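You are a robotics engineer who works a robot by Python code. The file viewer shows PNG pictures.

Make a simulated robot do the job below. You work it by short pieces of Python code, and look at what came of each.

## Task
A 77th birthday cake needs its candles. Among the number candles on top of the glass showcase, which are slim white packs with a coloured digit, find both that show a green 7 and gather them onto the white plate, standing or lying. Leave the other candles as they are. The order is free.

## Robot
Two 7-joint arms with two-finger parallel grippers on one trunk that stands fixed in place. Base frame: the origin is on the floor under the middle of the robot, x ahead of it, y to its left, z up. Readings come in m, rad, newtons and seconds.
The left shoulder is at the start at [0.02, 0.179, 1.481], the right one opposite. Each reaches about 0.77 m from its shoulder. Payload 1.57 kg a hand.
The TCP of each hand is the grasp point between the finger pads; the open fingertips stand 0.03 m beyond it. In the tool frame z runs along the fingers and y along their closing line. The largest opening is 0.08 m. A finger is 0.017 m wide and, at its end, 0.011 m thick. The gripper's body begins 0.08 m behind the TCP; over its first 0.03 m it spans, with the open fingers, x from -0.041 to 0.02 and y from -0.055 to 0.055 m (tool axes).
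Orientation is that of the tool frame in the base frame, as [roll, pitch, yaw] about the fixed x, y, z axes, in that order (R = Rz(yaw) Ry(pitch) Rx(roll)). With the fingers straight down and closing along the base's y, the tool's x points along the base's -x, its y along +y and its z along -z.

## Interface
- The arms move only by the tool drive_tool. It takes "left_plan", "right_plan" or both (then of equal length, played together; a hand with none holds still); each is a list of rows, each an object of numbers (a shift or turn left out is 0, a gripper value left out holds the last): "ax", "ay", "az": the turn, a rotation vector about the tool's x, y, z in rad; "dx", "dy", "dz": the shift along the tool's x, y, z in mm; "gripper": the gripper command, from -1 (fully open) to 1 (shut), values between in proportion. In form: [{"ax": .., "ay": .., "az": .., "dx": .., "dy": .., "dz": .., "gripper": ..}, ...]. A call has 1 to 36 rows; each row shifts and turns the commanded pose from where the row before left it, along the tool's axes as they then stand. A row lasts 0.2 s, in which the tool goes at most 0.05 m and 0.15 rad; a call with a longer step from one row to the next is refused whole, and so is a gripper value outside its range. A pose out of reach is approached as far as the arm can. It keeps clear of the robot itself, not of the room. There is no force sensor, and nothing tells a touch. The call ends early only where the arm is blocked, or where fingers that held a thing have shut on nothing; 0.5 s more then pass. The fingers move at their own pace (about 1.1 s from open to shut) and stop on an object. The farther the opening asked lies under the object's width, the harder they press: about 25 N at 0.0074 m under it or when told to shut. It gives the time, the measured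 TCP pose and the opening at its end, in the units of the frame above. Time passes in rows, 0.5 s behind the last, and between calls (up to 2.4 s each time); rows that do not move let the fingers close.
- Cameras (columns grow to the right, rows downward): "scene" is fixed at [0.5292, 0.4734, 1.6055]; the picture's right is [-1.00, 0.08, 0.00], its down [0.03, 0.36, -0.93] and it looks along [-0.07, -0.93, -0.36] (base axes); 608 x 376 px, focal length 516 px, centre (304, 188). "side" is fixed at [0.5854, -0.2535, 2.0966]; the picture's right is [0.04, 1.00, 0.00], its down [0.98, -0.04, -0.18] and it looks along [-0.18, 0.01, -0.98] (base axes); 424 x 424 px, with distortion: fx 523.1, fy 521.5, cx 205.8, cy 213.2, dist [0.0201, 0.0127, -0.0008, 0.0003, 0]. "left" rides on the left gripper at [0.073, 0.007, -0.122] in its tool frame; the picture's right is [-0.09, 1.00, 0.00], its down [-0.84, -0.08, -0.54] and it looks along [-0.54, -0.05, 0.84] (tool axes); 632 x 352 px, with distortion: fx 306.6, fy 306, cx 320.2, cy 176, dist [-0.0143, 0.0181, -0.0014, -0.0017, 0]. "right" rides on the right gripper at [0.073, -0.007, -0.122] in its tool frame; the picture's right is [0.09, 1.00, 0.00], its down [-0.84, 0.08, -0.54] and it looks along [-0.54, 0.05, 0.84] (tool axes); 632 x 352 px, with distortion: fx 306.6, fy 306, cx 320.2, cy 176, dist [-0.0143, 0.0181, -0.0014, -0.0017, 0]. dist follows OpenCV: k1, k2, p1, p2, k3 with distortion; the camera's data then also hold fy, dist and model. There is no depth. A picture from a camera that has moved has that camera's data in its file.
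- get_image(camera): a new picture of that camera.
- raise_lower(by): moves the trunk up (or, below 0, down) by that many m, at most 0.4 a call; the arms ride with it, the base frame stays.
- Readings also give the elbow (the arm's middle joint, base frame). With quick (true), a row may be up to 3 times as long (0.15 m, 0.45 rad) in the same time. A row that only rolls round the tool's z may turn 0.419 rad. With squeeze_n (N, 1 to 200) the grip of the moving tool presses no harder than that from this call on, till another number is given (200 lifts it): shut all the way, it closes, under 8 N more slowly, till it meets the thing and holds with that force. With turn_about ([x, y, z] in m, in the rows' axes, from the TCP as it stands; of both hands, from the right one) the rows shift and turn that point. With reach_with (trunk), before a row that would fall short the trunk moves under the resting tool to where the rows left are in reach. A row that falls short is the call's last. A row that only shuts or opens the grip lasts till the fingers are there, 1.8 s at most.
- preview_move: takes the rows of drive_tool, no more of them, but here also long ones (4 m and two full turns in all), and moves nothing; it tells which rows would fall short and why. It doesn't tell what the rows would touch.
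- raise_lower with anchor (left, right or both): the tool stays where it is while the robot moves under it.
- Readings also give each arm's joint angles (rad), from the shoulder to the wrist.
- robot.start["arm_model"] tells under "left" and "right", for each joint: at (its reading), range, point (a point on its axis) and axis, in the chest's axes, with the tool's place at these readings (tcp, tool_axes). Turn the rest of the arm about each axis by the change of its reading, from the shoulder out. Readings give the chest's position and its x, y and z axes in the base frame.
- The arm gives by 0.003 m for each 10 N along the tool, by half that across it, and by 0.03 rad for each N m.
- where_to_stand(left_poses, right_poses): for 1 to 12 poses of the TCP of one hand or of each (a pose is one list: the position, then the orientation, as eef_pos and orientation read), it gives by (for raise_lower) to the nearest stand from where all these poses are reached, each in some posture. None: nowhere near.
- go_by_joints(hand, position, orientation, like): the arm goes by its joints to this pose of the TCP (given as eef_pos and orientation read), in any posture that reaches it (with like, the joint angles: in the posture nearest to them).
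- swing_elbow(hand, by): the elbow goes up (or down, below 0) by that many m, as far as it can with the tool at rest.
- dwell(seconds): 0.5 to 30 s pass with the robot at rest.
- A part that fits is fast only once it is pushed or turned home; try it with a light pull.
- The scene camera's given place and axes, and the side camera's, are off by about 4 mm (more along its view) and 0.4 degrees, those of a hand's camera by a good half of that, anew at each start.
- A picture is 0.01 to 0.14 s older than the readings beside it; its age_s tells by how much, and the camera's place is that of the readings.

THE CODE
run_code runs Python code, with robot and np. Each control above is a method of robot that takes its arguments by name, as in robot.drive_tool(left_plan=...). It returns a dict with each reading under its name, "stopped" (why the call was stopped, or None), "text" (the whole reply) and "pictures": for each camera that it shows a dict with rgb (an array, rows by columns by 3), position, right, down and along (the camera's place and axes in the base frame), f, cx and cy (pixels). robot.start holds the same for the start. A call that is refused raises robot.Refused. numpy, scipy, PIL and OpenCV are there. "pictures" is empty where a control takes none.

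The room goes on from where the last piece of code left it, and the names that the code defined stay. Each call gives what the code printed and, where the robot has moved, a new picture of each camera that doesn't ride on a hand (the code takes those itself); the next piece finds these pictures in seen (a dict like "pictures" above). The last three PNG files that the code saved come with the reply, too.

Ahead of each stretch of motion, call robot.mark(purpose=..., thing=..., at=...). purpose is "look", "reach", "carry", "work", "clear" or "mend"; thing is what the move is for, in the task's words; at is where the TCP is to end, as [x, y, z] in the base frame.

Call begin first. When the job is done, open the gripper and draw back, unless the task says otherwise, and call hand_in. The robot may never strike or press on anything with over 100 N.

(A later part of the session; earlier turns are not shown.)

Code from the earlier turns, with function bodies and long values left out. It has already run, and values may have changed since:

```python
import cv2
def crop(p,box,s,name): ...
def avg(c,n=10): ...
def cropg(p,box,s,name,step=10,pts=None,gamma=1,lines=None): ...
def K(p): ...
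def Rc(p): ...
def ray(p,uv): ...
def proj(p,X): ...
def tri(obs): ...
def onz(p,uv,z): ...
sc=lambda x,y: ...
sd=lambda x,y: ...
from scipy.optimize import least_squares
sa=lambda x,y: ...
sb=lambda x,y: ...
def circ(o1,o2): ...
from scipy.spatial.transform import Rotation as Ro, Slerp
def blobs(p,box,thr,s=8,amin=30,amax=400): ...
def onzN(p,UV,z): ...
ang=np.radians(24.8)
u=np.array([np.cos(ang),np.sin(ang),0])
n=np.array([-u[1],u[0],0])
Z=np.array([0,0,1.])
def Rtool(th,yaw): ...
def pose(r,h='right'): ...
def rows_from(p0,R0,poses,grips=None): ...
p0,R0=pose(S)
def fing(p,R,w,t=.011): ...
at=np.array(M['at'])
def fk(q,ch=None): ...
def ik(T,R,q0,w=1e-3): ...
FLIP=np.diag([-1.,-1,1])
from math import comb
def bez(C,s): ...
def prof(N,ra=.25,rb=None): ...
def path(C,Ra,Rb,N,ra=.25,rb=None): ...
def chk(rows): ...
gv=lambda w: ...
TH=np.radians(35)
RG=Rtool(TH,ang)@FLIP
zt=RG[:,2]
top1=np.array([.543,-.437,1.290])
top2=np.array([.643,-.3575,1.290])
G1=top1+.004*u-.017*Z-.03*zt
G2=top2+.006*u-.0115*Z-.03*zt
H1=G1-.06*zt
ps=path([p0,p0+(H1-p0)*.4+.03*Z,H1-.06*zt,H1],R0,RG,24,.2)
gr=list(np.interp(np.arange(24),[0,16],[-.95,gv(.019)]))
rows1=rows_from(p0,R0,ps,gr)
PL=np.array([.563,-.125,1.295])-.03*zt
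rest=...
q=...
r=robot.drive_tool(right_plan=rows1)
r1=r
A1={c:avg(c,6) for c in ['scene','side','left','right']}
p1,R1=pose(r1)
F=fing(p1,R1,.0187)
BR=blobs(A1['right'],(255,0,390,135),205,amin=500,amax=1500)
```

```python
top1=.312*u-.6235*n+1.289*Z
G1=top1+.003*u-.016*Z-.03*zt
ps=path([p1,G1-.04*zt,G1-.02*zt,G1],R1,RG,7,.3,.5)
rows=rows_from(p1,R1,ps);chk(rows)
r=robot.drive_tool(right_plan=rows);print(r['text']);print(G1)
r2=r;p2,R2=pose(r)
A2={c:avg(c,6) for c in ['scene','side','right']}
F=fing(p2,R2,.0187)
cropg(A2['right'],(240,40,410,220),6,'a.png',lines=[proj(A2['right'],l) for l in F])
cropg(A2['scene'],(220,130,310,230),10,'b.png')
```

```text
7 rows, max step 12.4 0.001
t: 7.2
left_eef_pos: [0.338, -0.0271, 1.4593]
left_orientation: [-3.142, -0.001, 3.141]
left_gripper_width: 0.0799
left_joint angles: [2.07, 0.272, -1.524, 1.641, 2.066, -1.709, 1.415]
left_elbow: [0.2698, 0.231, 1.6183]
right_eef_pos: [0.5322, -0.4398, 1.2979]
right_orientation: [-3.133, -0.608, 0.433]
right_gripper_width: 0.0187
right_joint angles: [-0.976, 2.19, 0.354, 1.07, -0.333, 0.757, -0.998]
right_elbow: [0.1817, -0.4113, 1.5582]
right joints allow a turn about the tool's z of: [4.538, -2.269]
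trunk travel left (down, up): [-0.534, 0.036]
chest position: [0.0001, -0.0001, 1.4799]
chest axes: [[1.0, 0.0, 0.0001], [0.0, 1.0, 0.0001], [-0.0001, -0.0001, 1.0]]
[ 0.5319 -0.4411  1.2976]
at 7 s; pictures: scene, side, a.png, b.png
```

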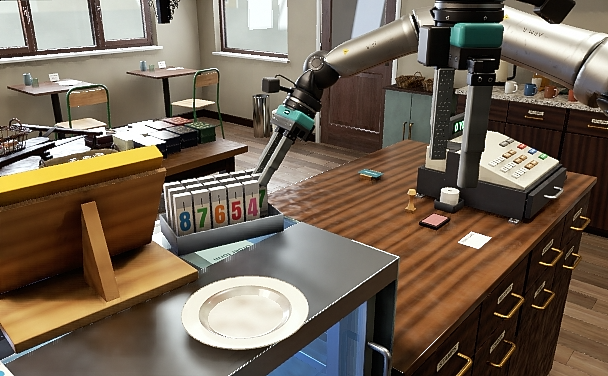

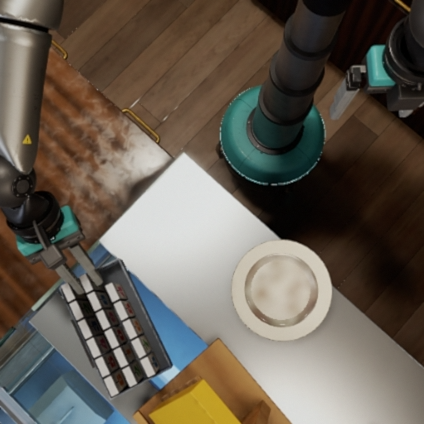

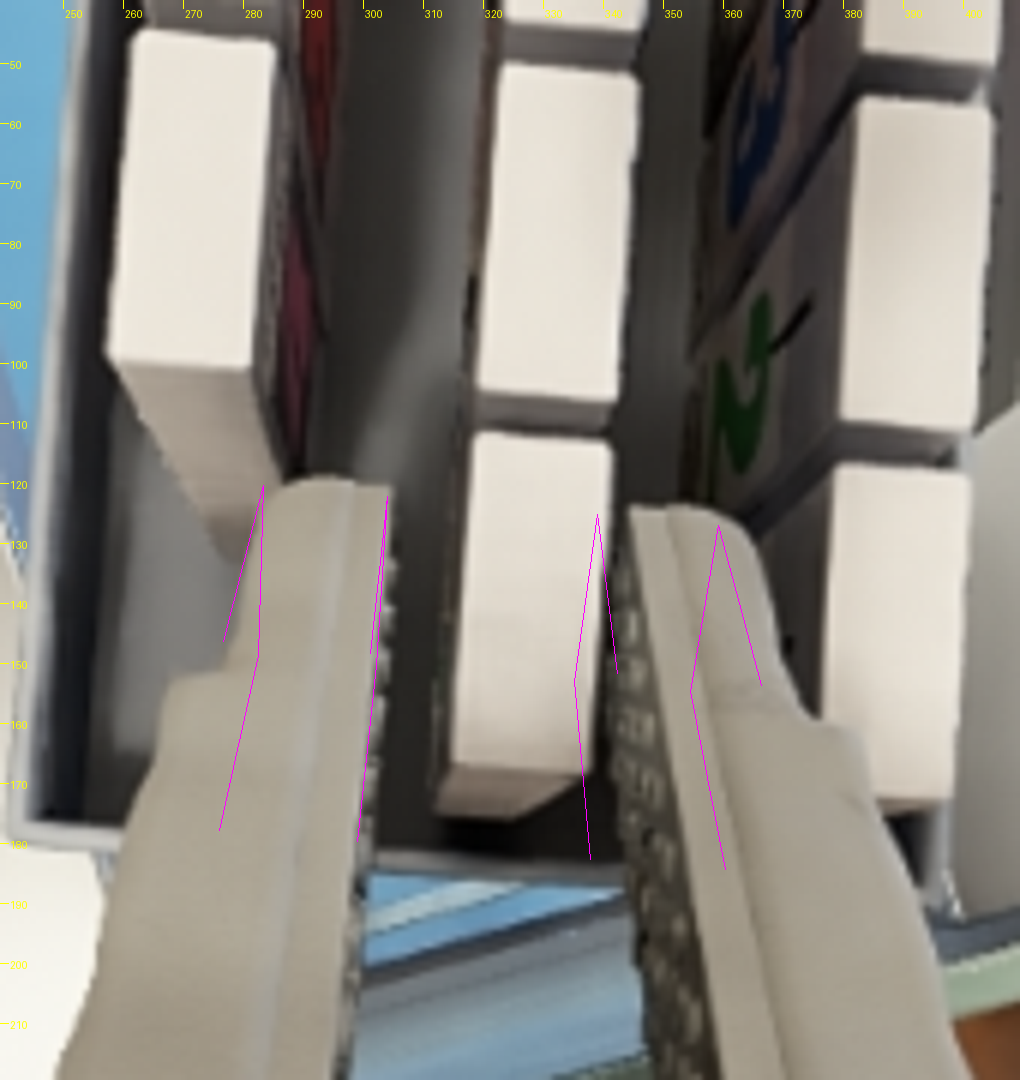

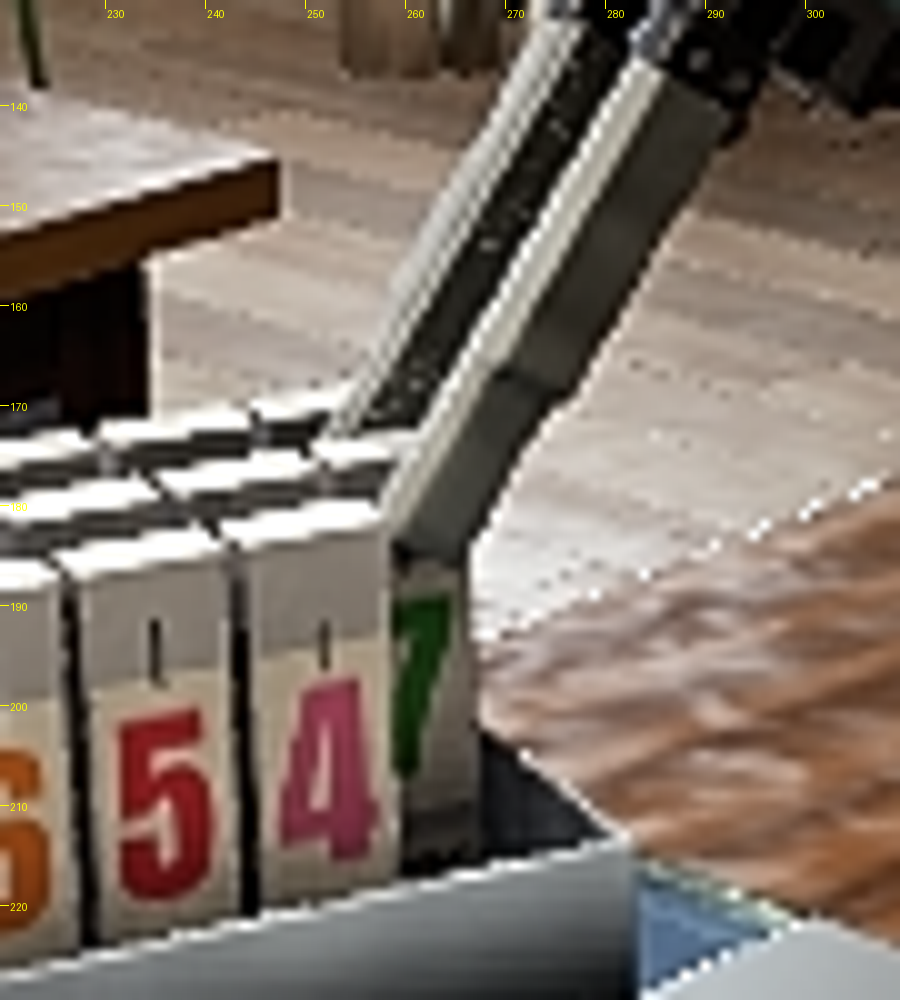

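```python
r=robot.drive_tool(right_plan=[dict(dy=1.8),dict(gripper=1)],squeeze_n=15);print(r['text'])
r3=r;p3,R3=pose(r)
A3={c:avg(c,6) for c in ['scene','side','right','left']}
cropg(A3['right'],(240,40,410,220),6,'a.png')
cropg(A3['scene'],(220,130,310,230),10,'b.png')
```

```text
t: 8.5
left_eef_pos: [0.3381, -0.027, 1.4592]
left_orientation: [-3.142, -0.001, 3.141]
left_gripper_width: 0.0799
left_joint angles: [2.07, 0.272, -1.524, 1.641, 2.066, -1.709, 1.415]
left_elbow: [0.2698, 0.231, 1.6183]
right_eef_pos: [0.5321, -0.4396, 1.2979]
right_orientation: [-3.133, -0.608, 0.433]
right_gripper_width: 0.0114
right_joint angles: [-0.979, 2.19, 0.356, 1.063, -0.333, 0.761, -1.0]
right_elbow: [0.1828, -0.4123, 1.558]
right joints allow a turn about the tool's z of: [4.538, -2.094]
trunk travel left (down, up): [-0.534, 0.036]
chest position: [0.0002, -0.0, 1.4799]
chest axes: [[1.0, 0.0, 0.0], [0.0, 1.0, 0.0], [0.0, 0.0, 1.0]]
at 8 s; pictures: scene, side, a.png, b.png
```

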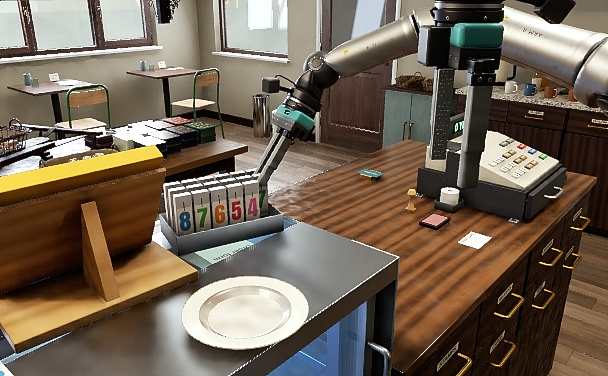

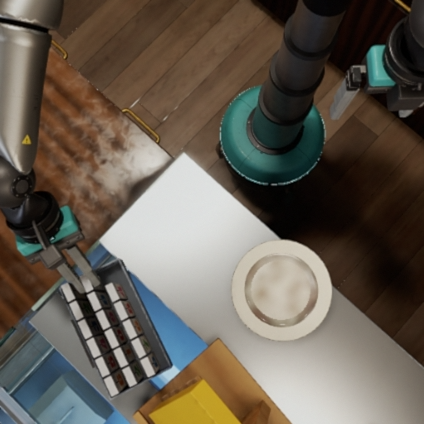

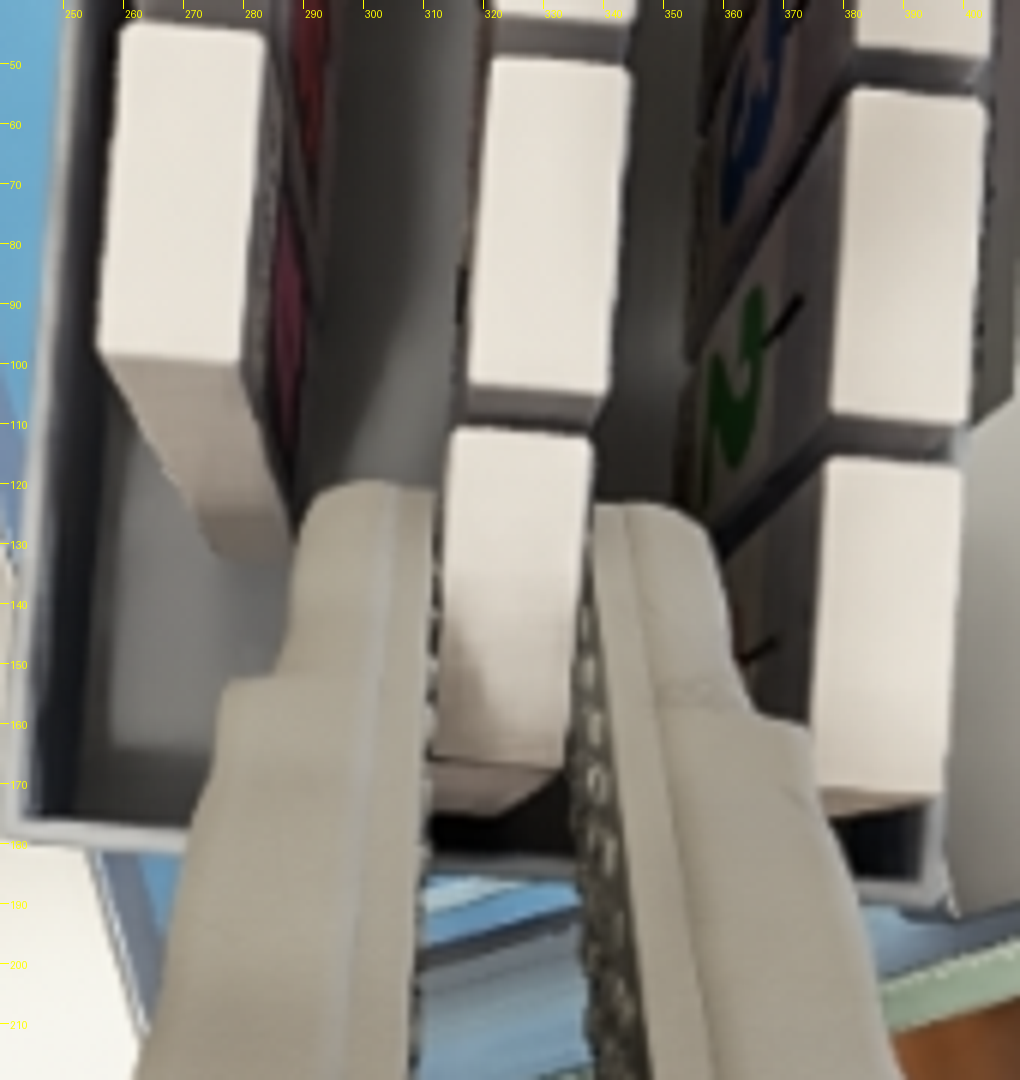

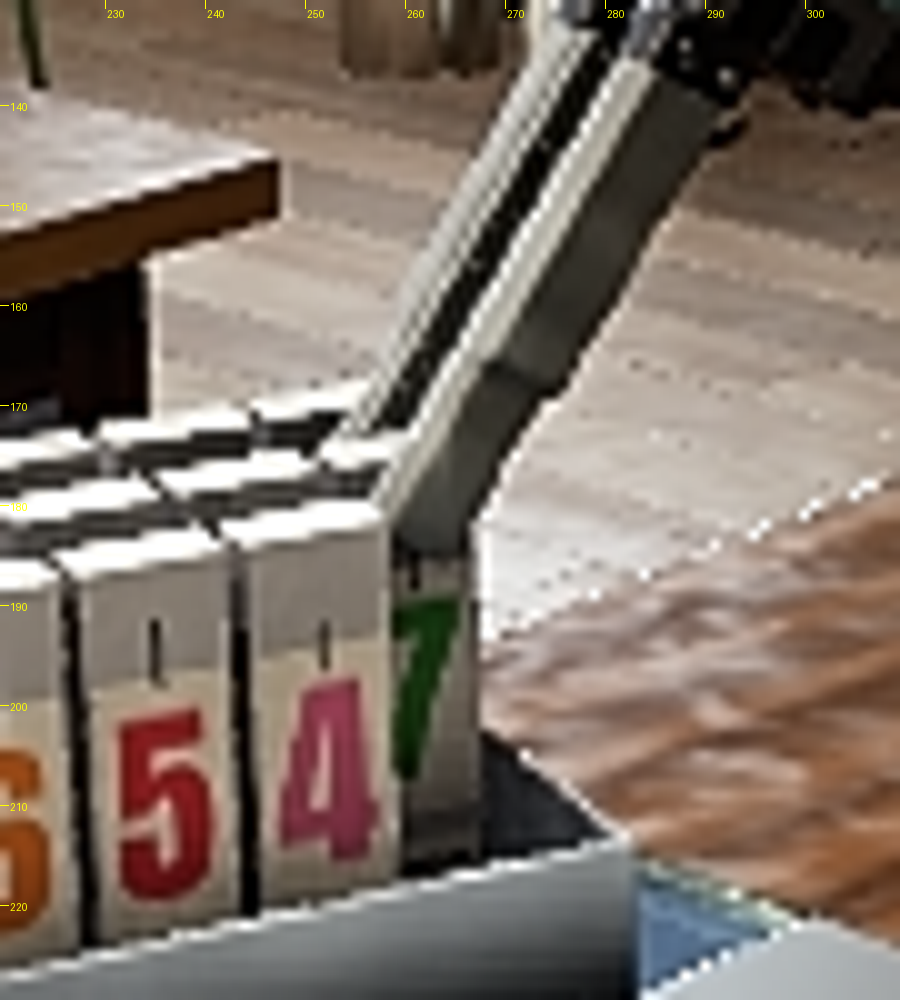

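```python
from scipy.interpolate import BSpline
def spath(C,Ra,Rb,N,ra=.25,rb=None):
    C=np.array(C);k=min(3,len(C)-1);kn=np.r_[[0]*k,np.linspace(0,1,len(C)-k+1),[1]*k];B=BSpline(kn,C,k)
    ss=np.linspace(0,1,600);Pp=B(ss);L=np.r_[0,np.cumsum(np.linalg.norm(np.diff(Pp,axis=0),axis=1))];L/=L[-1]
    sl=Slerp([0,1],Ro.from_matrix([Ra,Rb]))
    return [(B(np.interp(s,L,ss)),sl(min(s,1)).as_matrix()) for s in prof(N,ra,rb)]
U=np.c_[u,n,Z]
Xt=onz(A1['right'],(276.3,66.8),1.289); d=ray(A1['right'],(285,105.3)); t=(Xt-A1['right']['position'])@u/(d@u); print('pack bottom',A1['right']['position']+t*d,Xt)
PC=np.array([.566,-.123,1.194])
off1=p3-top1; off1-=n*(off1@n)
PL1=PC+.02*u+.1*Z+off1
HP=PL1+.025*Z
ps=spath([p3,p3+.05*Z,p3+.10*Z,p3+.135*Z+.05*n,(p3+PL1)/2+.12*Z-.02*u,PL1+.09*Z,HP],R3,R3,22,.35,.3)
for T,_ in ps: print((T-p3)@U)
rows=rows_from(p3,R3,ps);chk(rows)
pv=robot.preview_move(right_plan=rows)['text'];print(pv)
assert 'every row' in pv
robot.mark(purpose='carry',thing='first green 7 candle onto the white plate',at=[float(x) for x in PL1])
r=robot.drive_tool(right_plan=rows);print(r['text']);print(HP)
r4=r;p4,R4=pose(r)
A4={c:avg(c,6) for c in ['scene','side','right','left']}
cropg(A4['right'],(160,0,480,260),4,'a.png')
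cropg(A4['scene'],(170,190,320,355),7,'b.png')
cropg(A4['left'],(150,130,350,310),6,'c.png')
```

```text
pack bottom [ 0.5488 -0.4021  1.1951] [ 0.5486 -0.4018  1.289 ]
[-0.      0.      0.0029]
[-0.      0.      0.0112]
[-0.      0.      0.0248]
[-0.      0.0003  0.043 ]
[0.     0.0016 0.065 ]
[-0.      0.0067  0.0895]
[0.0006 0.0216 0.1116]
[0.0063 0.0452 0.1245]
[0.0182 0.0698 0.1284]
[0.0334 0.0931 0.1275]
[0.0496 0.1155 0.1247]
[0.0662 0.1375 0.1211]
[0.0829 0.1594 0.1171]
[0.0996 0.1812 0.1128]
[0.1162 0.2028 0.1071]
[0.1324 0.2239 0.0993]
[0.1472 0.2433 0.0884]
[0.1591 0.2587 0.074 ]
[0.1664 0.2683 0.0575]
[0.1695 0.2722 0.0428]
[0.1702 0.2731 0.0333]
[0.1702 0.2732 0.03  ]
22 rows, max step 27.8 0.0
every row is in reach
t: 13.2
left_eef_pos: [0.3381, -0.027, 1.4593]
left_orientation: [-3.142, -0.001, 3.141]
left_gripper_width: 0.0799
left_joint angles: [2.07, 0.272, -1.524, 1.641, 2.066, -1.709, 1.415]
left_elbow: [0.2698, 0.231, 1.6183]
right_eef_pos: [0.5732, -0.1219, 1.3266]
right_orientation: [-3.136, -0.615, 0.429]
right_gripper_width: 0.011
right_joint angles: [-1.086, 2.562, 0.864, 1.525, -1.391, 0.621, 0.459]
right_elbow: [0.2527, -0.3204, 1.5817]
right joints allow a turn about the tool's z of: [2.443, -3.491]
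trunk travel left (down, up): [-0.534, 0.036]
chest position: [0.0003, 0.0, 1.4803]
chest axes: [[1.0, 0.0, 0.0], [0.0, 1.0, 0.0], [0.0, 0.0, 1.0]]
[ 0.572  -0.1202  1.3279]
at 13 s; pictures: scene, side, a.png, b.png, c.png
```

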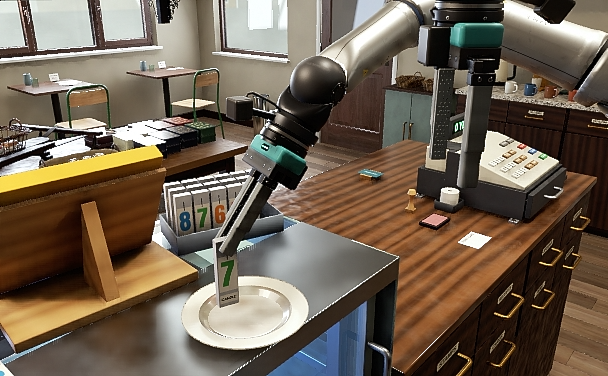

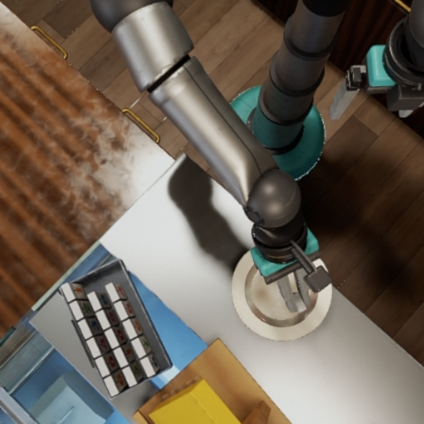

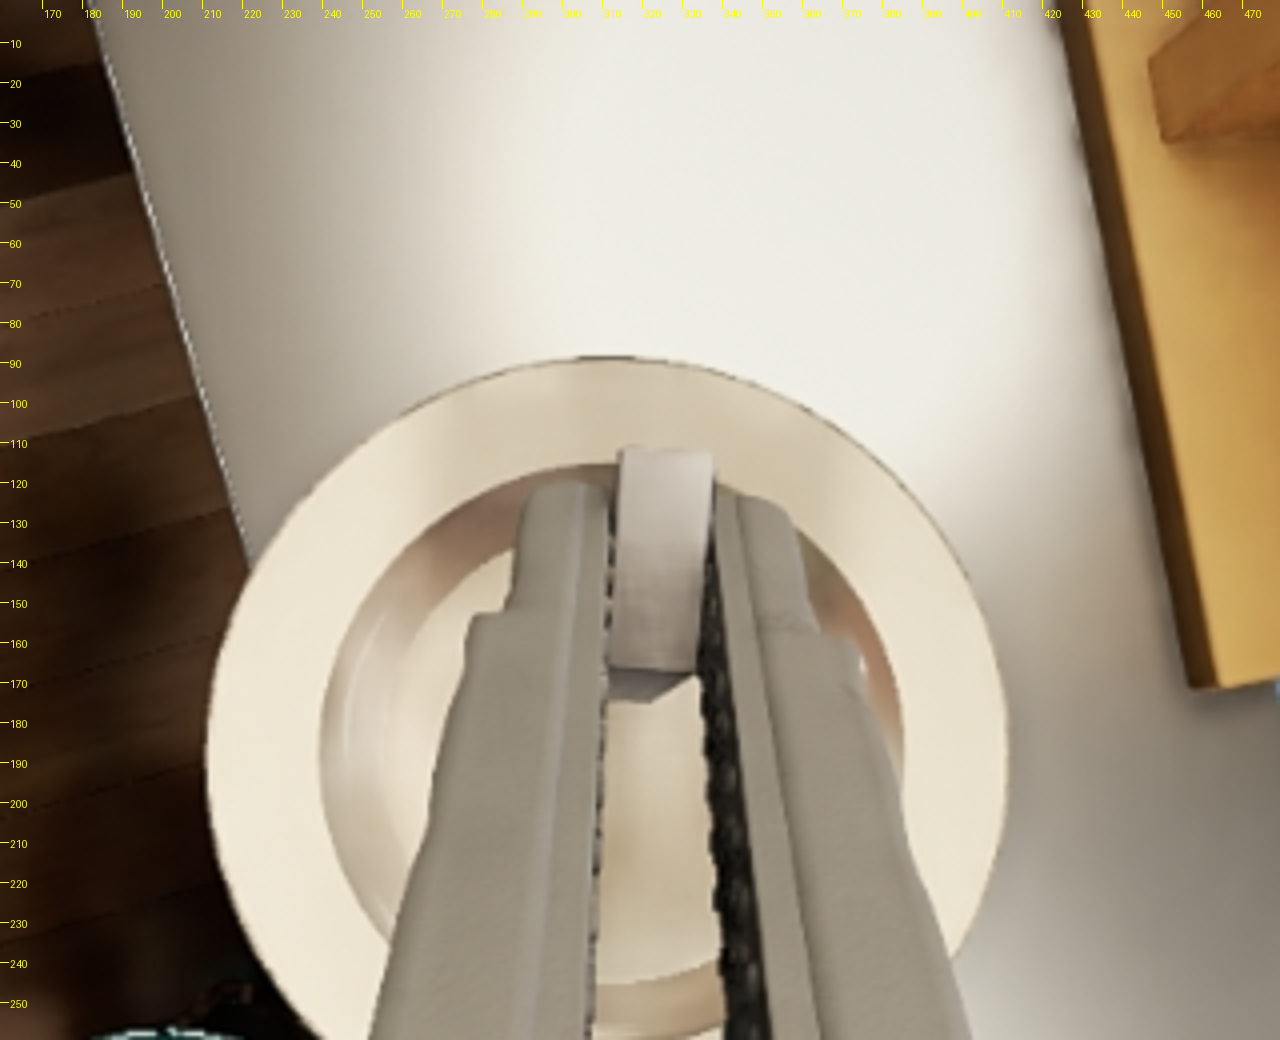

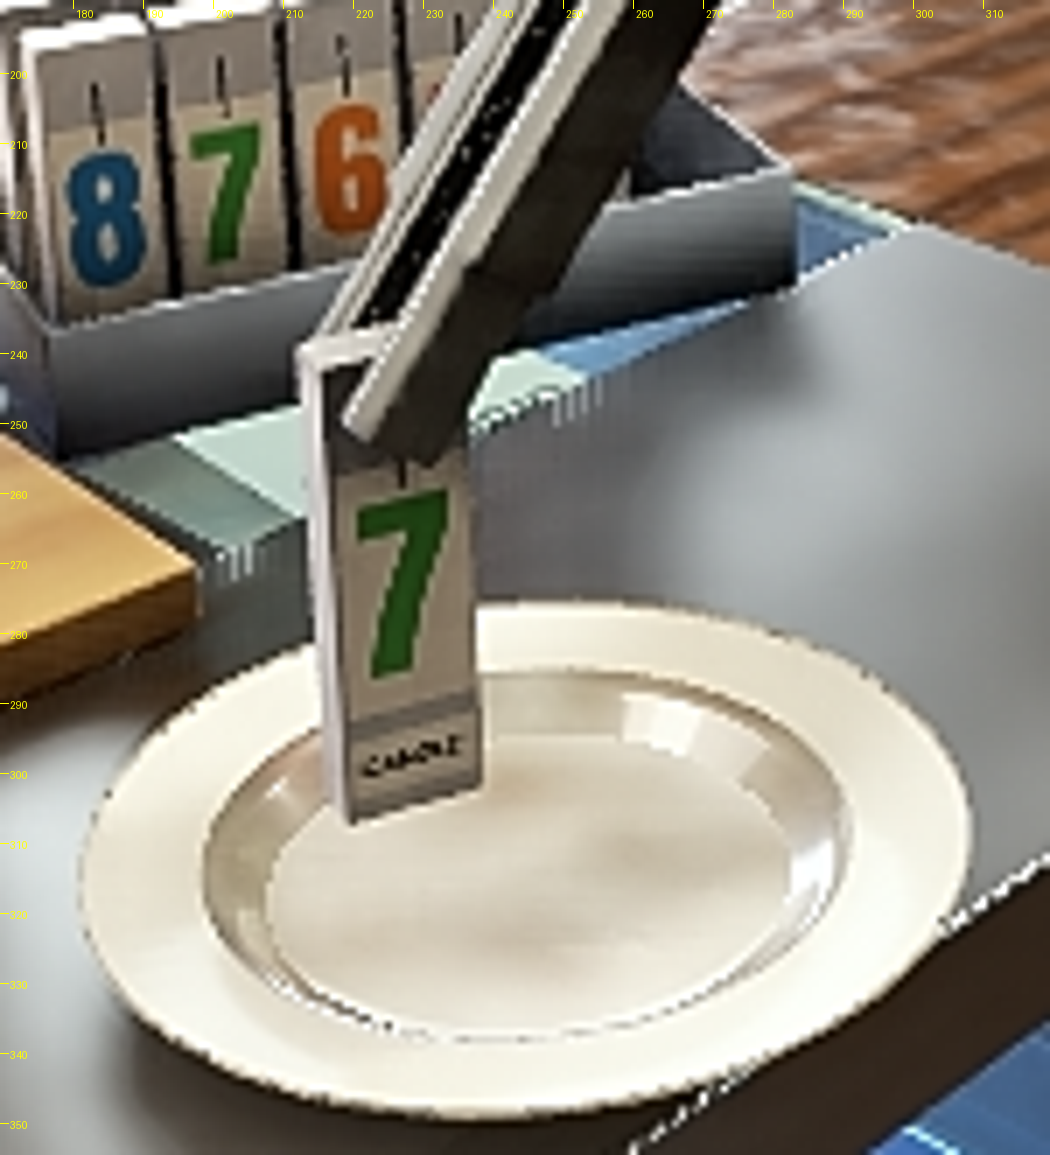

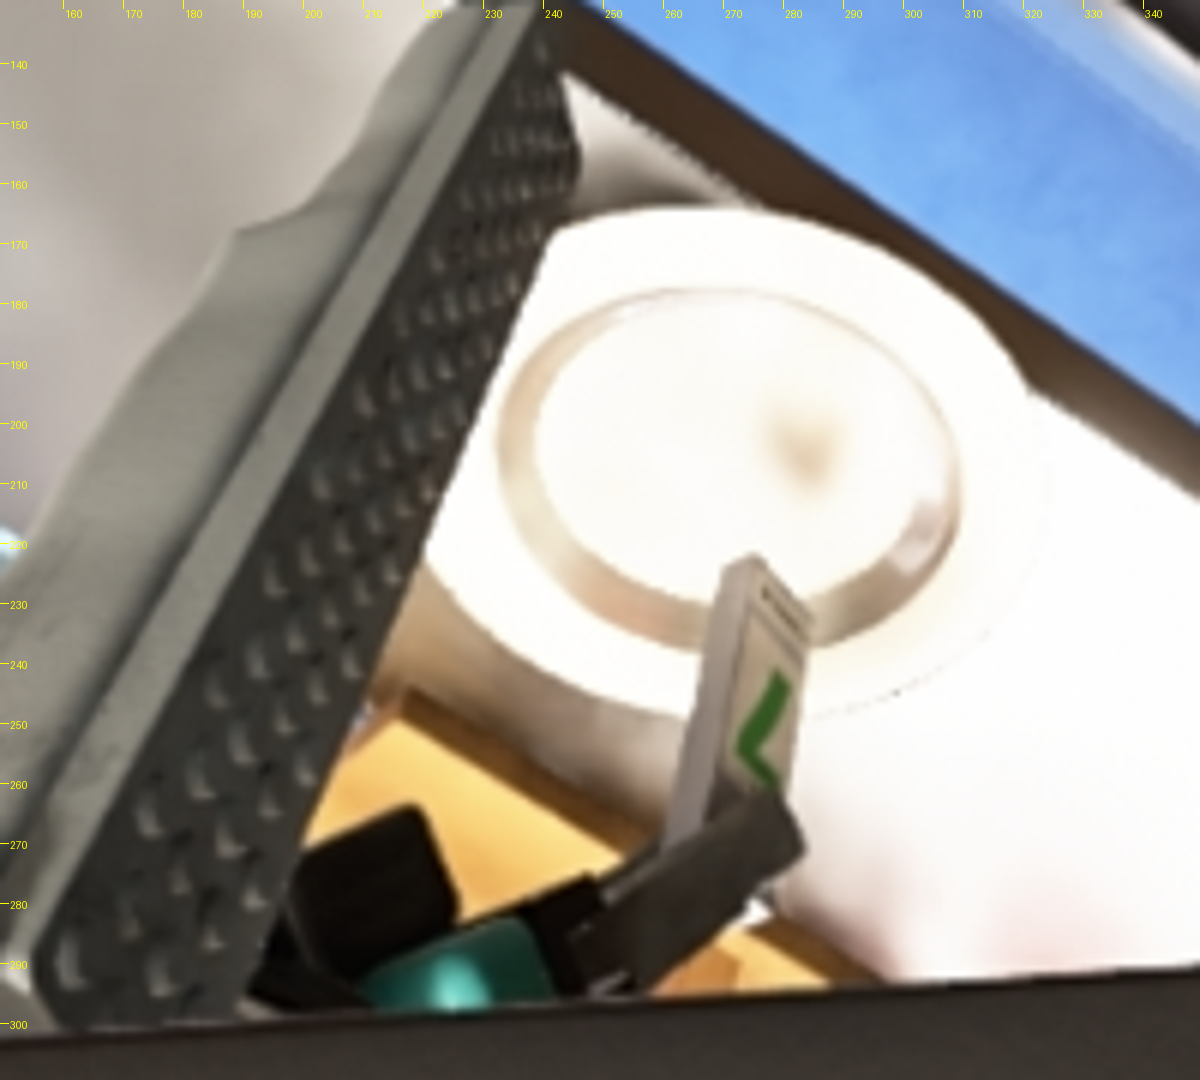

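```python
cf=lambda x0,y0,s:(lambda x,y:(x0+x/s-.5,y0+y/s-.5))
fr,fs,fl=cf(160,0,4),cf(170,190,7),cf(150,130,6)
def circN(obs,x0=[.56,-.12,1.19,.05]):
    def f(v): return np.concatenate([np.linalg.norm(onzN(p,o,v[2])[:,:2]-v[:2],axis=1)-v[3] for p,o in obs])
    s=least_squares(f,x0);return s.x,np.std(s.fun).round(5)
oS=(A4['scene'],[fs(*q) for q in [(266,897),(285,840),(325,797),(500,737),(560,734),(630,738),(700,756),(760,795),(790,860)]])
oL=(A4['left'],[fl(*q) for q in [(535,440),(548,380),(556,510),(620,573),(700,603),(830,596),(885,562),(915,510)]])
oR=(A4['right'],[fr(*q) for q in [(510,545),(450,580),(412,630),(610,984),(665,980),(715,962)]])
print('floor S+L',circN([oS,oL]));print('floor S+R',circN([oS,oR]));print('floor L+R',circN([oL,oR]));print('all',circN([oS,oL,oR]))
print('bottom near front S+L',tri([(A4['scene'],fs(483,786)),(A4['left'],fl(755,551))]))
print('bottom near back L+R',tri([(A4['right'],fr(649,704)),(A4['left'],fl(722,568))]))
def box(c,R,h=.095,w=.027,t=.011):
    V=np.array([[sx*w/2,sy*t/2,z] for z in (0,-h) for sx,sy in ((1,1),(1,-1),(-1,-1),(-1,1))])@R.T+c
    return [V[[0,1,2,3,0]],V[[4,5,6,7,4]]]+[V[[i,i+4]] for i in range(4)]
D=R4@R3.T;bx=box(p4-D@off1,D@U);print(bx[1])
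th=np.linspace(0,2*np.pi,60);ci=PC+.05*np.c_[np.cos(th),np.sin(th),0*th]
cropg(A4['scene'],(190,225,300,345),9,'b.png',lines=[proj(A4['scene'],l) for l in bx+[ci]])
cropg(A4['left'],(220,165,320,285),9,'c.png',lines=[proj(A4['left'],l) for l in bx+[ci]])
cropg(A4['right'],(230,100,400,270),6,'a.png',lines=[proj(A4['right'],l) for l in bx+[ci]])
```

```text
floor S+L (array([ 0.5653, -0.1251,  1.1907,  0.0531]), np.float64(0.00236))
floor S+R (array([ 0.5632, -0.125 ,  1.1907,  0.0518]), np.float64(0.0007))
floor L+R (array([ 0.5653, -0.1262,  1.1956,  0.0519]), np.float64(0.00057))
all (array([ 0.5654, -0.1258,  1.1906,  0.0529]), np.float64(0.00208))
bottom near front S+L (array([ 0.5723, -0.1168,  1.2199]), [array([-1.2, -1.4]), array([ 0.6, -1.5])])
bottom near back L+R (array([ 0.5766, -0.127 ,  1.224 ]), [array([-0.4, -0.5]), array([-0.3, -0.1])])
[[ 0.5961 -0.1057  1.2229]
 [ 0.6007 -0.1157  1.2229]
 [ 0.5761 -0.1269  1.2227]
 [ 0.5716 -0.1169  1.2227]
 [ 0.5961 -0.1057  1.2229]]
at 13 s; pictures: b.png, c.png, a.png
```

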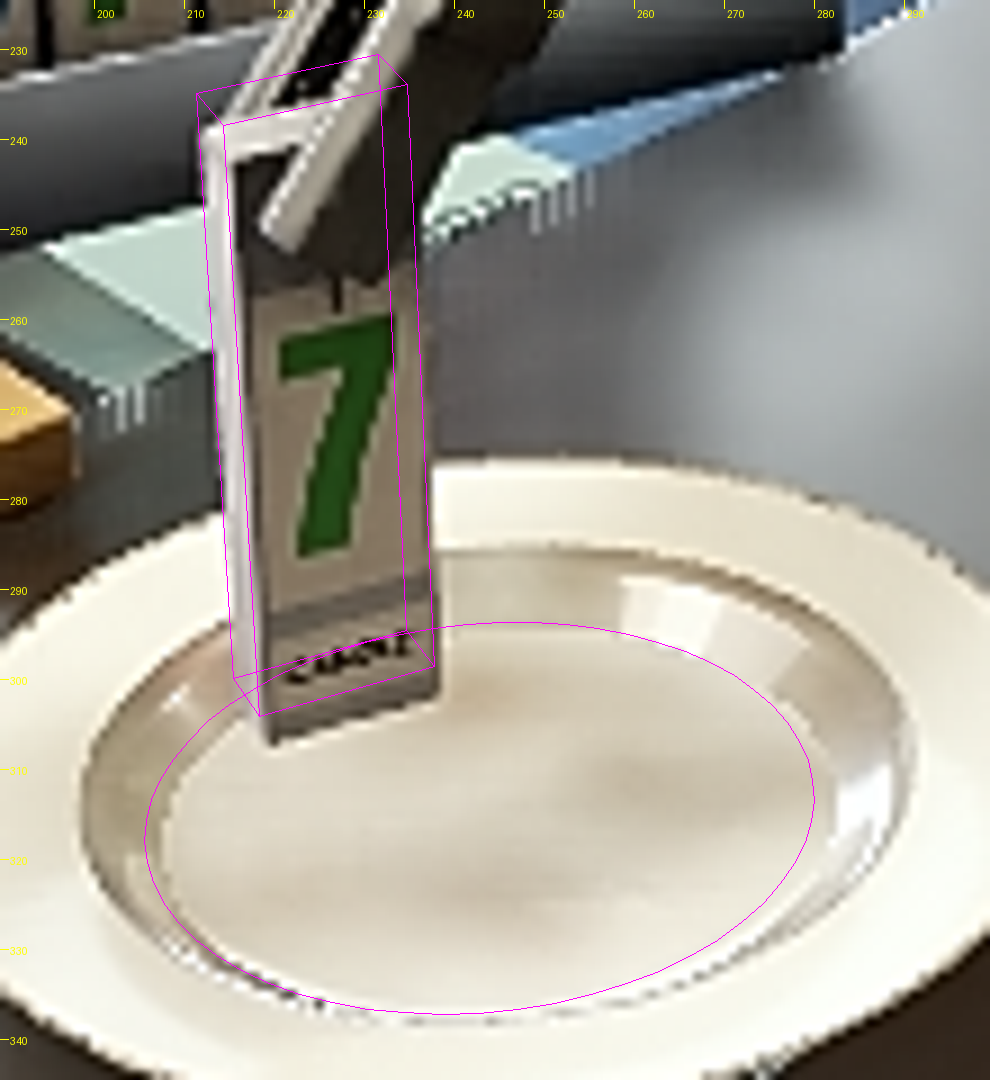

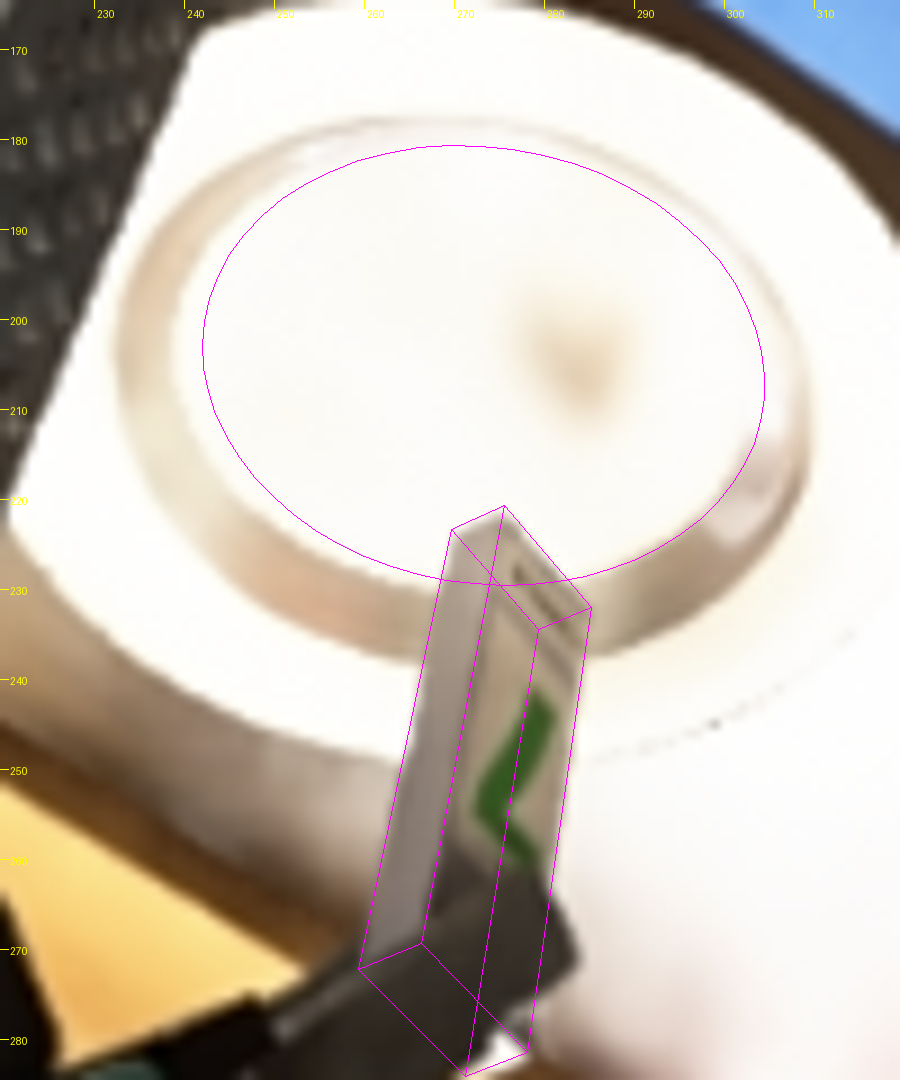

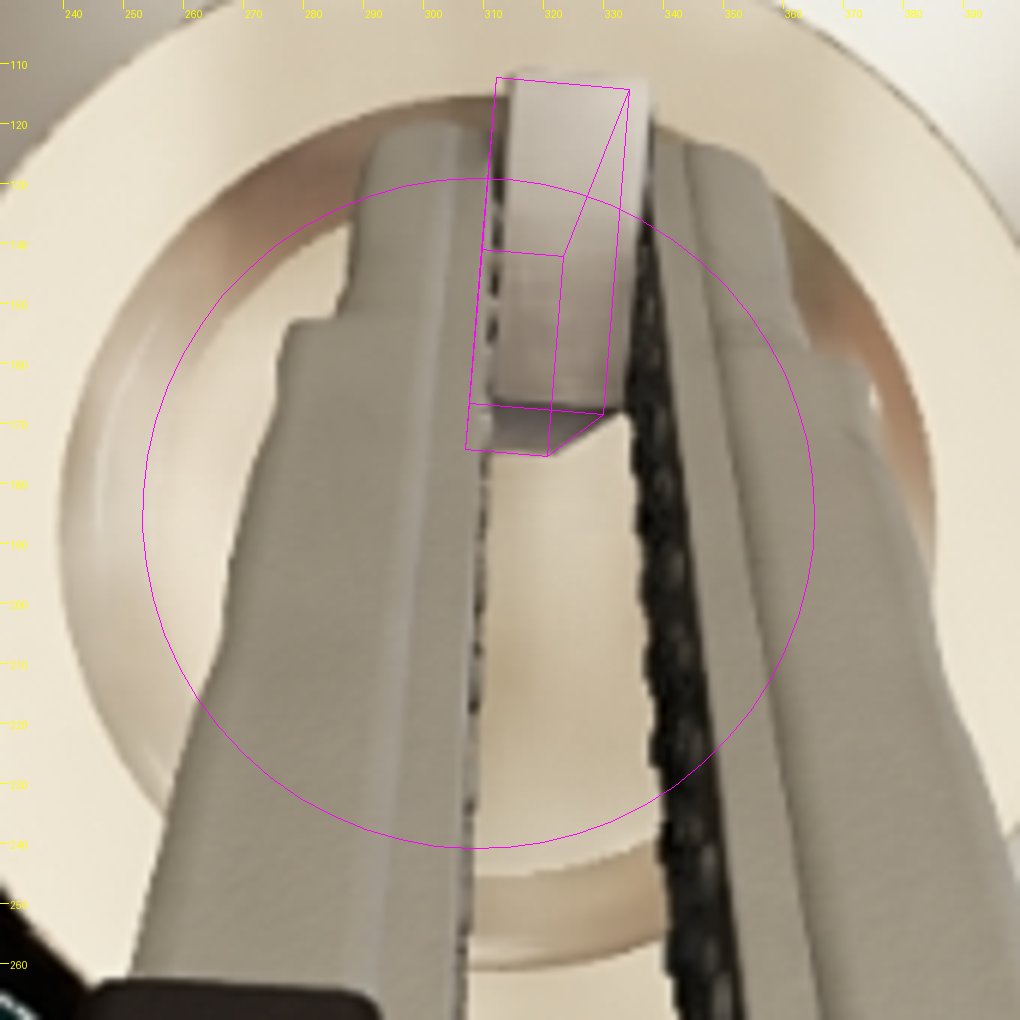

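```python
PL1=p4-.0288*Z-.003*u
ps=path([p4,PL1+.01*Z,PL1],R4,R4,6,.2,.7)
r=robot.drive_tool(right_plan=rows_from(p4,R4,ps));print(r['text']);print(PL1)
r5=r;p5,R5=pose(r)
A5={c:avg(c,6) for c in ['scene','side','right','left']}
cropg(A5['right'],(230,100,400,270),6,'a.png')
cropg(A5['scene'],(190,225,300,345),9,'b.png')
cropg(A5['left'],(220,165,320,285),9,'c.png',gamma=2)
```

```text
t: 14.6
left_eef_pos: [0.3377, -0.027, 1.4592]
left_orientation: [-3.142, -0.001, 3.141]
left_gripper_width: 0.0799
left_joint angles: [2.066, 0.272, -1.525, 1.644, 2.065, -1.705, 1.417]
left_elbow: [0.2727, 0.2311, 1.6218]
right_eef_pos: [0.5703, -0.1221, 1.2987]
right_orientation: [-3.141, -0.618, 0.43]
right_gripper_width: 0.011
right_joint angles: [-1.136, 2.559, 0.848, 1.546, -1.492, 0.569, 0.538]
right_elbow: [0.2626, -0.323, 1.571]
right joints allow a turn about the tool's z of: [2.443, -3.491]
trunk travel left (down, up): [-0.534, 0.036]
chest position: [-0.0014, 0.0001, 1.4811]
chest axes: [[1.0, 0.0, 0.0003], [0.0, 1.0, 0.0], [-0.0003, 0.0, 1.0]]
[ 0.5705 -0.1232  1.2978]
at 15 s; pictures: scene, side, a.png, b.png, c.png
```

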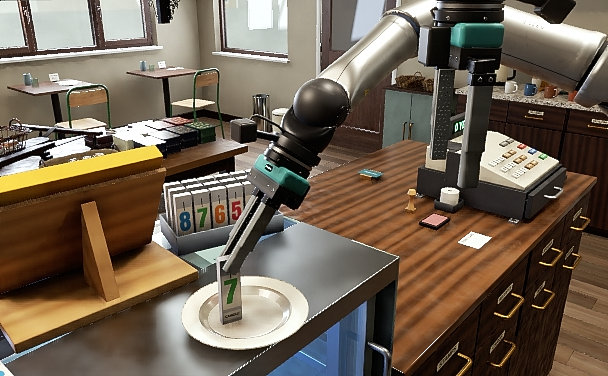

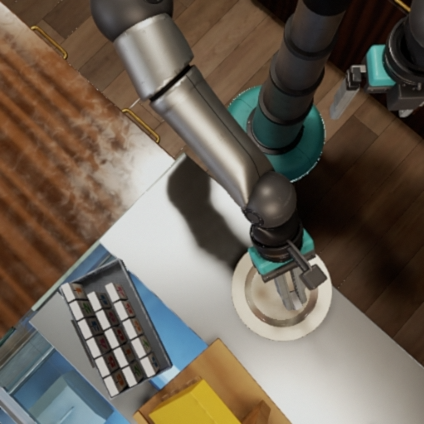

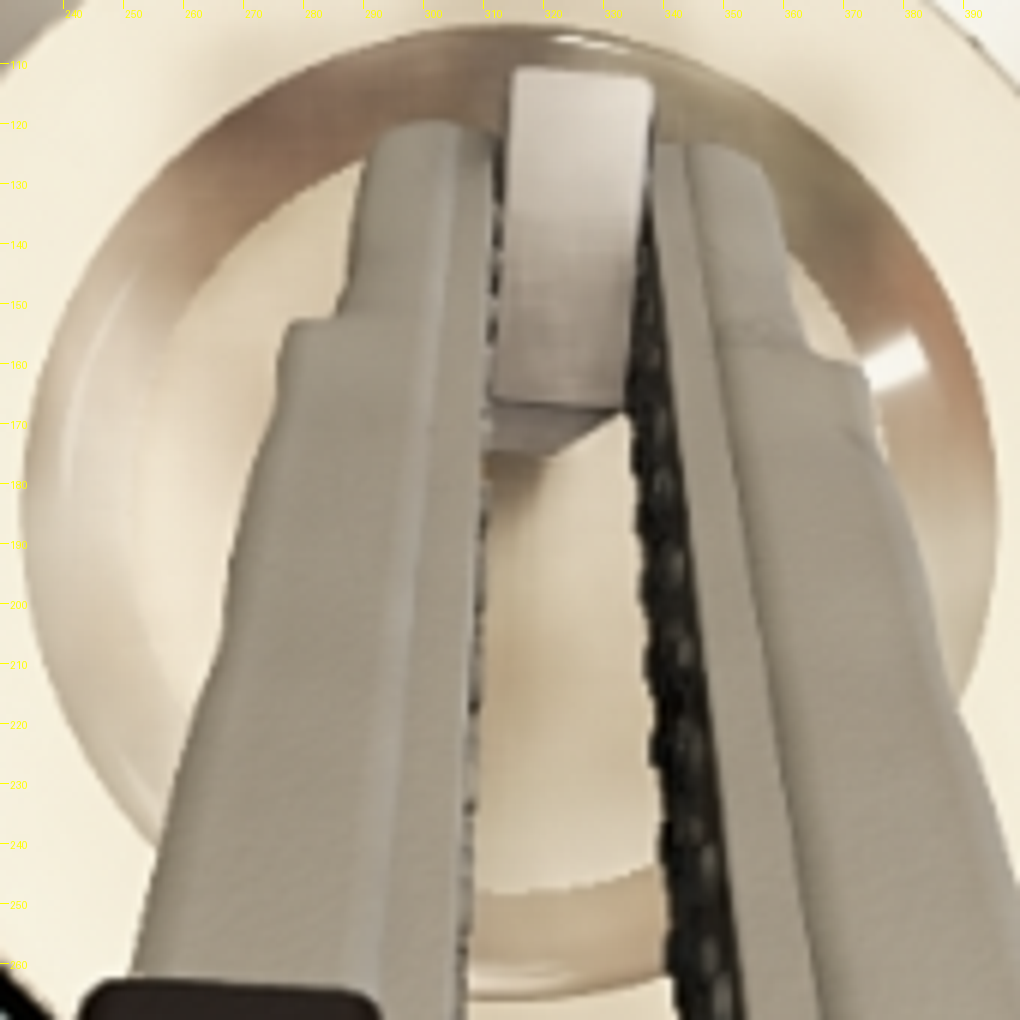

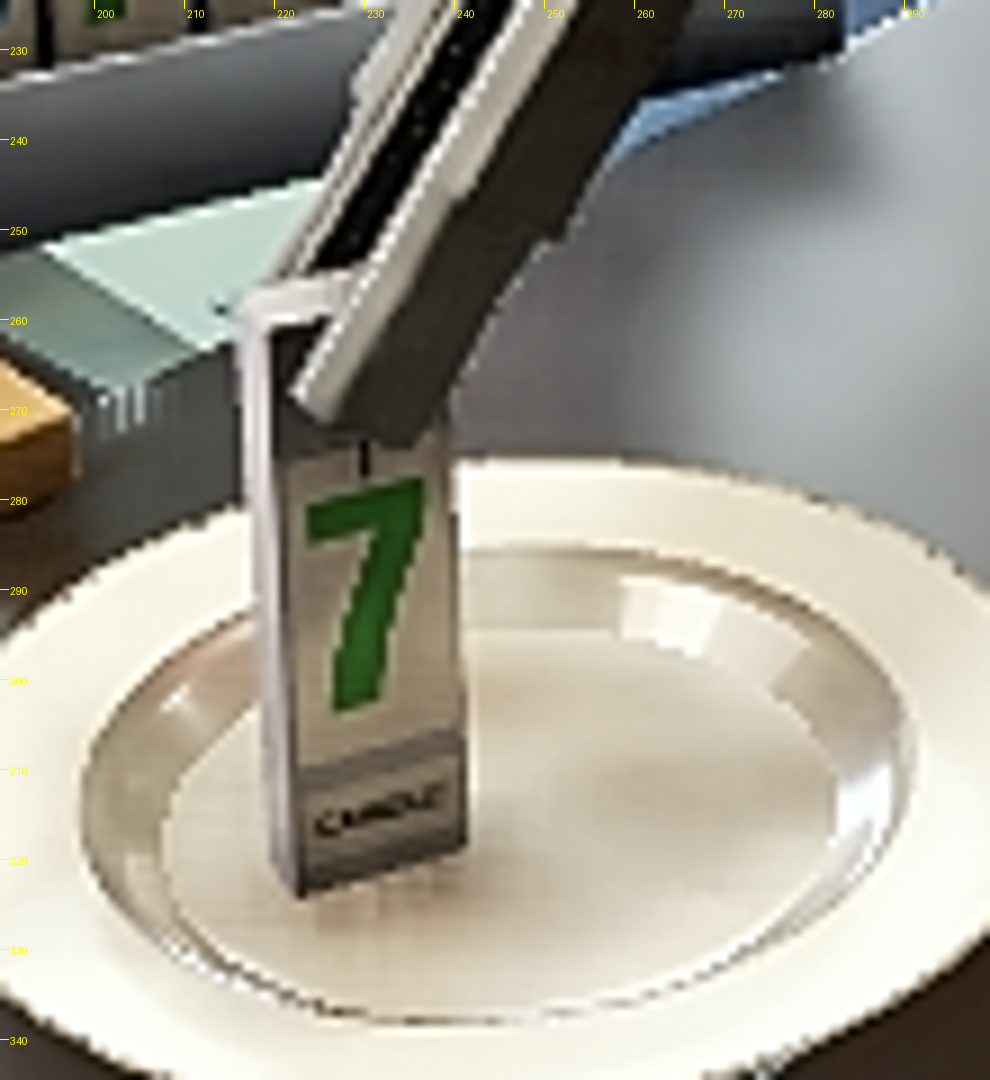

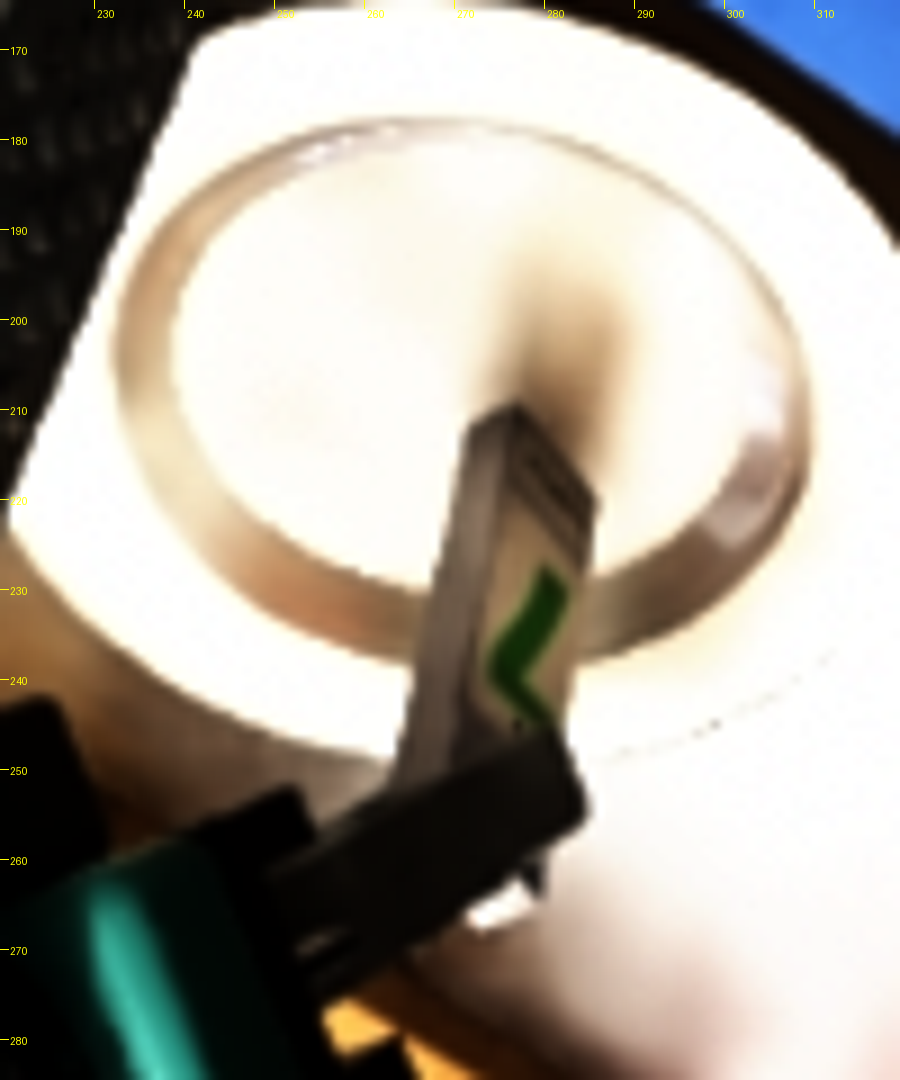

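```python
robot.mark(purpose='clear',thing='first green 7 candle',at=[float(x) for x in p5-.04*zt])
r=robot.drive_tool(right_plan=[dict(gripper=gv(.028))]);print(r['text'])
r6=r;p6,R6=pose(r)
A6={c:avg(c,6) for c in ['scene','side','right','left']}
cropg(A6['right'],(230,100,400,270),6,'a.png')
cropg(A6['scene'],(190,225,300,345),9,'b.png')
g=lambda p,b:cv2.cvtColor(p['f32'].astype(np.float32),cv2.COLOR_RGB2GRAY)[b[1]:b[3],b[0]:b[2]]
bb=(216,278,246,328)
print(cv2.findTransformECC(g(A5['scene'],bb),g(A6['scene'],bb),np.eye(2,3,dtype=np.float32),cv2.MOTION_TRANSLATION)[1])
top2=(.312+.1243)*u+(-.624+.030)*n+1.289*Z
G2=top2+.006*u-.0115*Z-.03*zt
H2=G2-.04*zt+.005*Z
ps=spath([p6,p6-.03*zt,p6-.07*zt,(p6+G2)/2-.08*zt-.01*u,H2-.03*zt,H2],R6,RG,18,.3,.35)
for T,_ in ps: print(T,(T-p6)@U)
rows=rows_from(p6,R6,ps,[None]*5+list(np.linspace(gv(.028),gv(.019),4)[1:])+[None]*10);chk(rows)
print(robot.preview_move(right_plan=rows_from(p6,R6,ps+[(G2,RG),(G2+.06*Z,RG),(G2+.11*Z,RG)]))['text'])
```

```text
t: 15.2
left_eef_pos: [0.3381, -0.027, 1.4592]
left_orientation: [-3.142, -0.001, 3.141]
left_gripper_width: 0.0799
left_joint angles: [2.068, 0.272, -1.525, 1.644, 2.065, -1.705, 1.417]
left_elbow: [0.2746, 0.2304, 1.6214]
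right_eef_pos: [0.569, -0.1221, 1.296]
right_orientation: [-3.134, -0.608, 0.427]
right_gripper_width: 0.0281
right_joint angles: [-1.14, 2.56, 0.85, 1.545, -1.482, 0.574, 0.529]
right_elbow: [0.2592, -0.3207, 1.5716]
right joints allow a turn about the tool's z of: [2.443, -3.491]
trunk travel left (down, up): [-0.534, 0.036]
chest position: [-0.001, 0.0001, 1.481]
chest axes: [[1.0, 0.0, 0.0], [0.0, 1.0, 0.0], [0.0, 0.0, 1.0]]
[[ 1.      0.     -0.1984]
 [ 0.      1.      0.0848]]
[ 0.5673 -0.1229  1.2987] [-0.0019 -0.      0.0027]
[ 0.5623 -0.1253  1.3066] [-0.0075 -0.0001  0.0106]
[ 0.5546 -0.1297  1.3189] [-0.0163 -0.0009  0.0229]
[ 0.5461 -0.1387  1.3338] [-0.0277 -0.0054  0.0378]
[ 0.5411 -0.1558  1.3462] [-0.0395 -0.0189  0.0502]
[ 0.5408 -0.1775  1.3532] [-0.0488 -0.0384  0.0572]
[ 0.5432 -0.1998  1.3572] [-0.056  -0.0597  0.0612]
[ 0.5472 -0.2222  1.3597] [-0.0618 -0.0817  0.0637]
[ 0.5523 -0.2444  1.3613] [-0.0665 -0.104   0.0653]
[ 0.5583 -0.2664  1.3624] [-0.0703 -0.1265  0.0664]
[ 0.5651 -0.2882  1.3632] [-0.0732 -0.1491  0.0672]
[ 0.5727 -0.3097  1.3633] [-0.0753 -0.1719  0.0673]
[ 0.5812 -0.3304  1.3625] [-0.0763 -0.1942  0.0665]
[ 0.5901 -0.3487  1.3601] [-0.0759 -0.2145  0.0641]
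[ 0.5992 -0.3628  1.3555] [-0.0735 -0.2311  0.0595]
[ 0.6075 -0.3702  1.3485] [-0.0691 -0.2413  0.0525]
[ 0.6127 -0.371   1.3421] [-0.0648 -0.2443  0.0461]
[ 0.6142 -0.3705  1.3398] [-0.0632 -0.2445  0.0438]
18 rows, max step 22.8 0.001
right hand would fall short: row 19, 20, 21 (row 19: joint 1, 2 at its end (1 is at the shoulder); short by 0.034 m and 0.0 rad; no clear posture reaches the last pose from here; it does with the tool turned by [-0.052, -0.227, -0.105] rad about the base axes; with reach_with the robot looks for a place from which the rows are in reach)
at 15 s; pictures: scene, side, a.png, b.png
```

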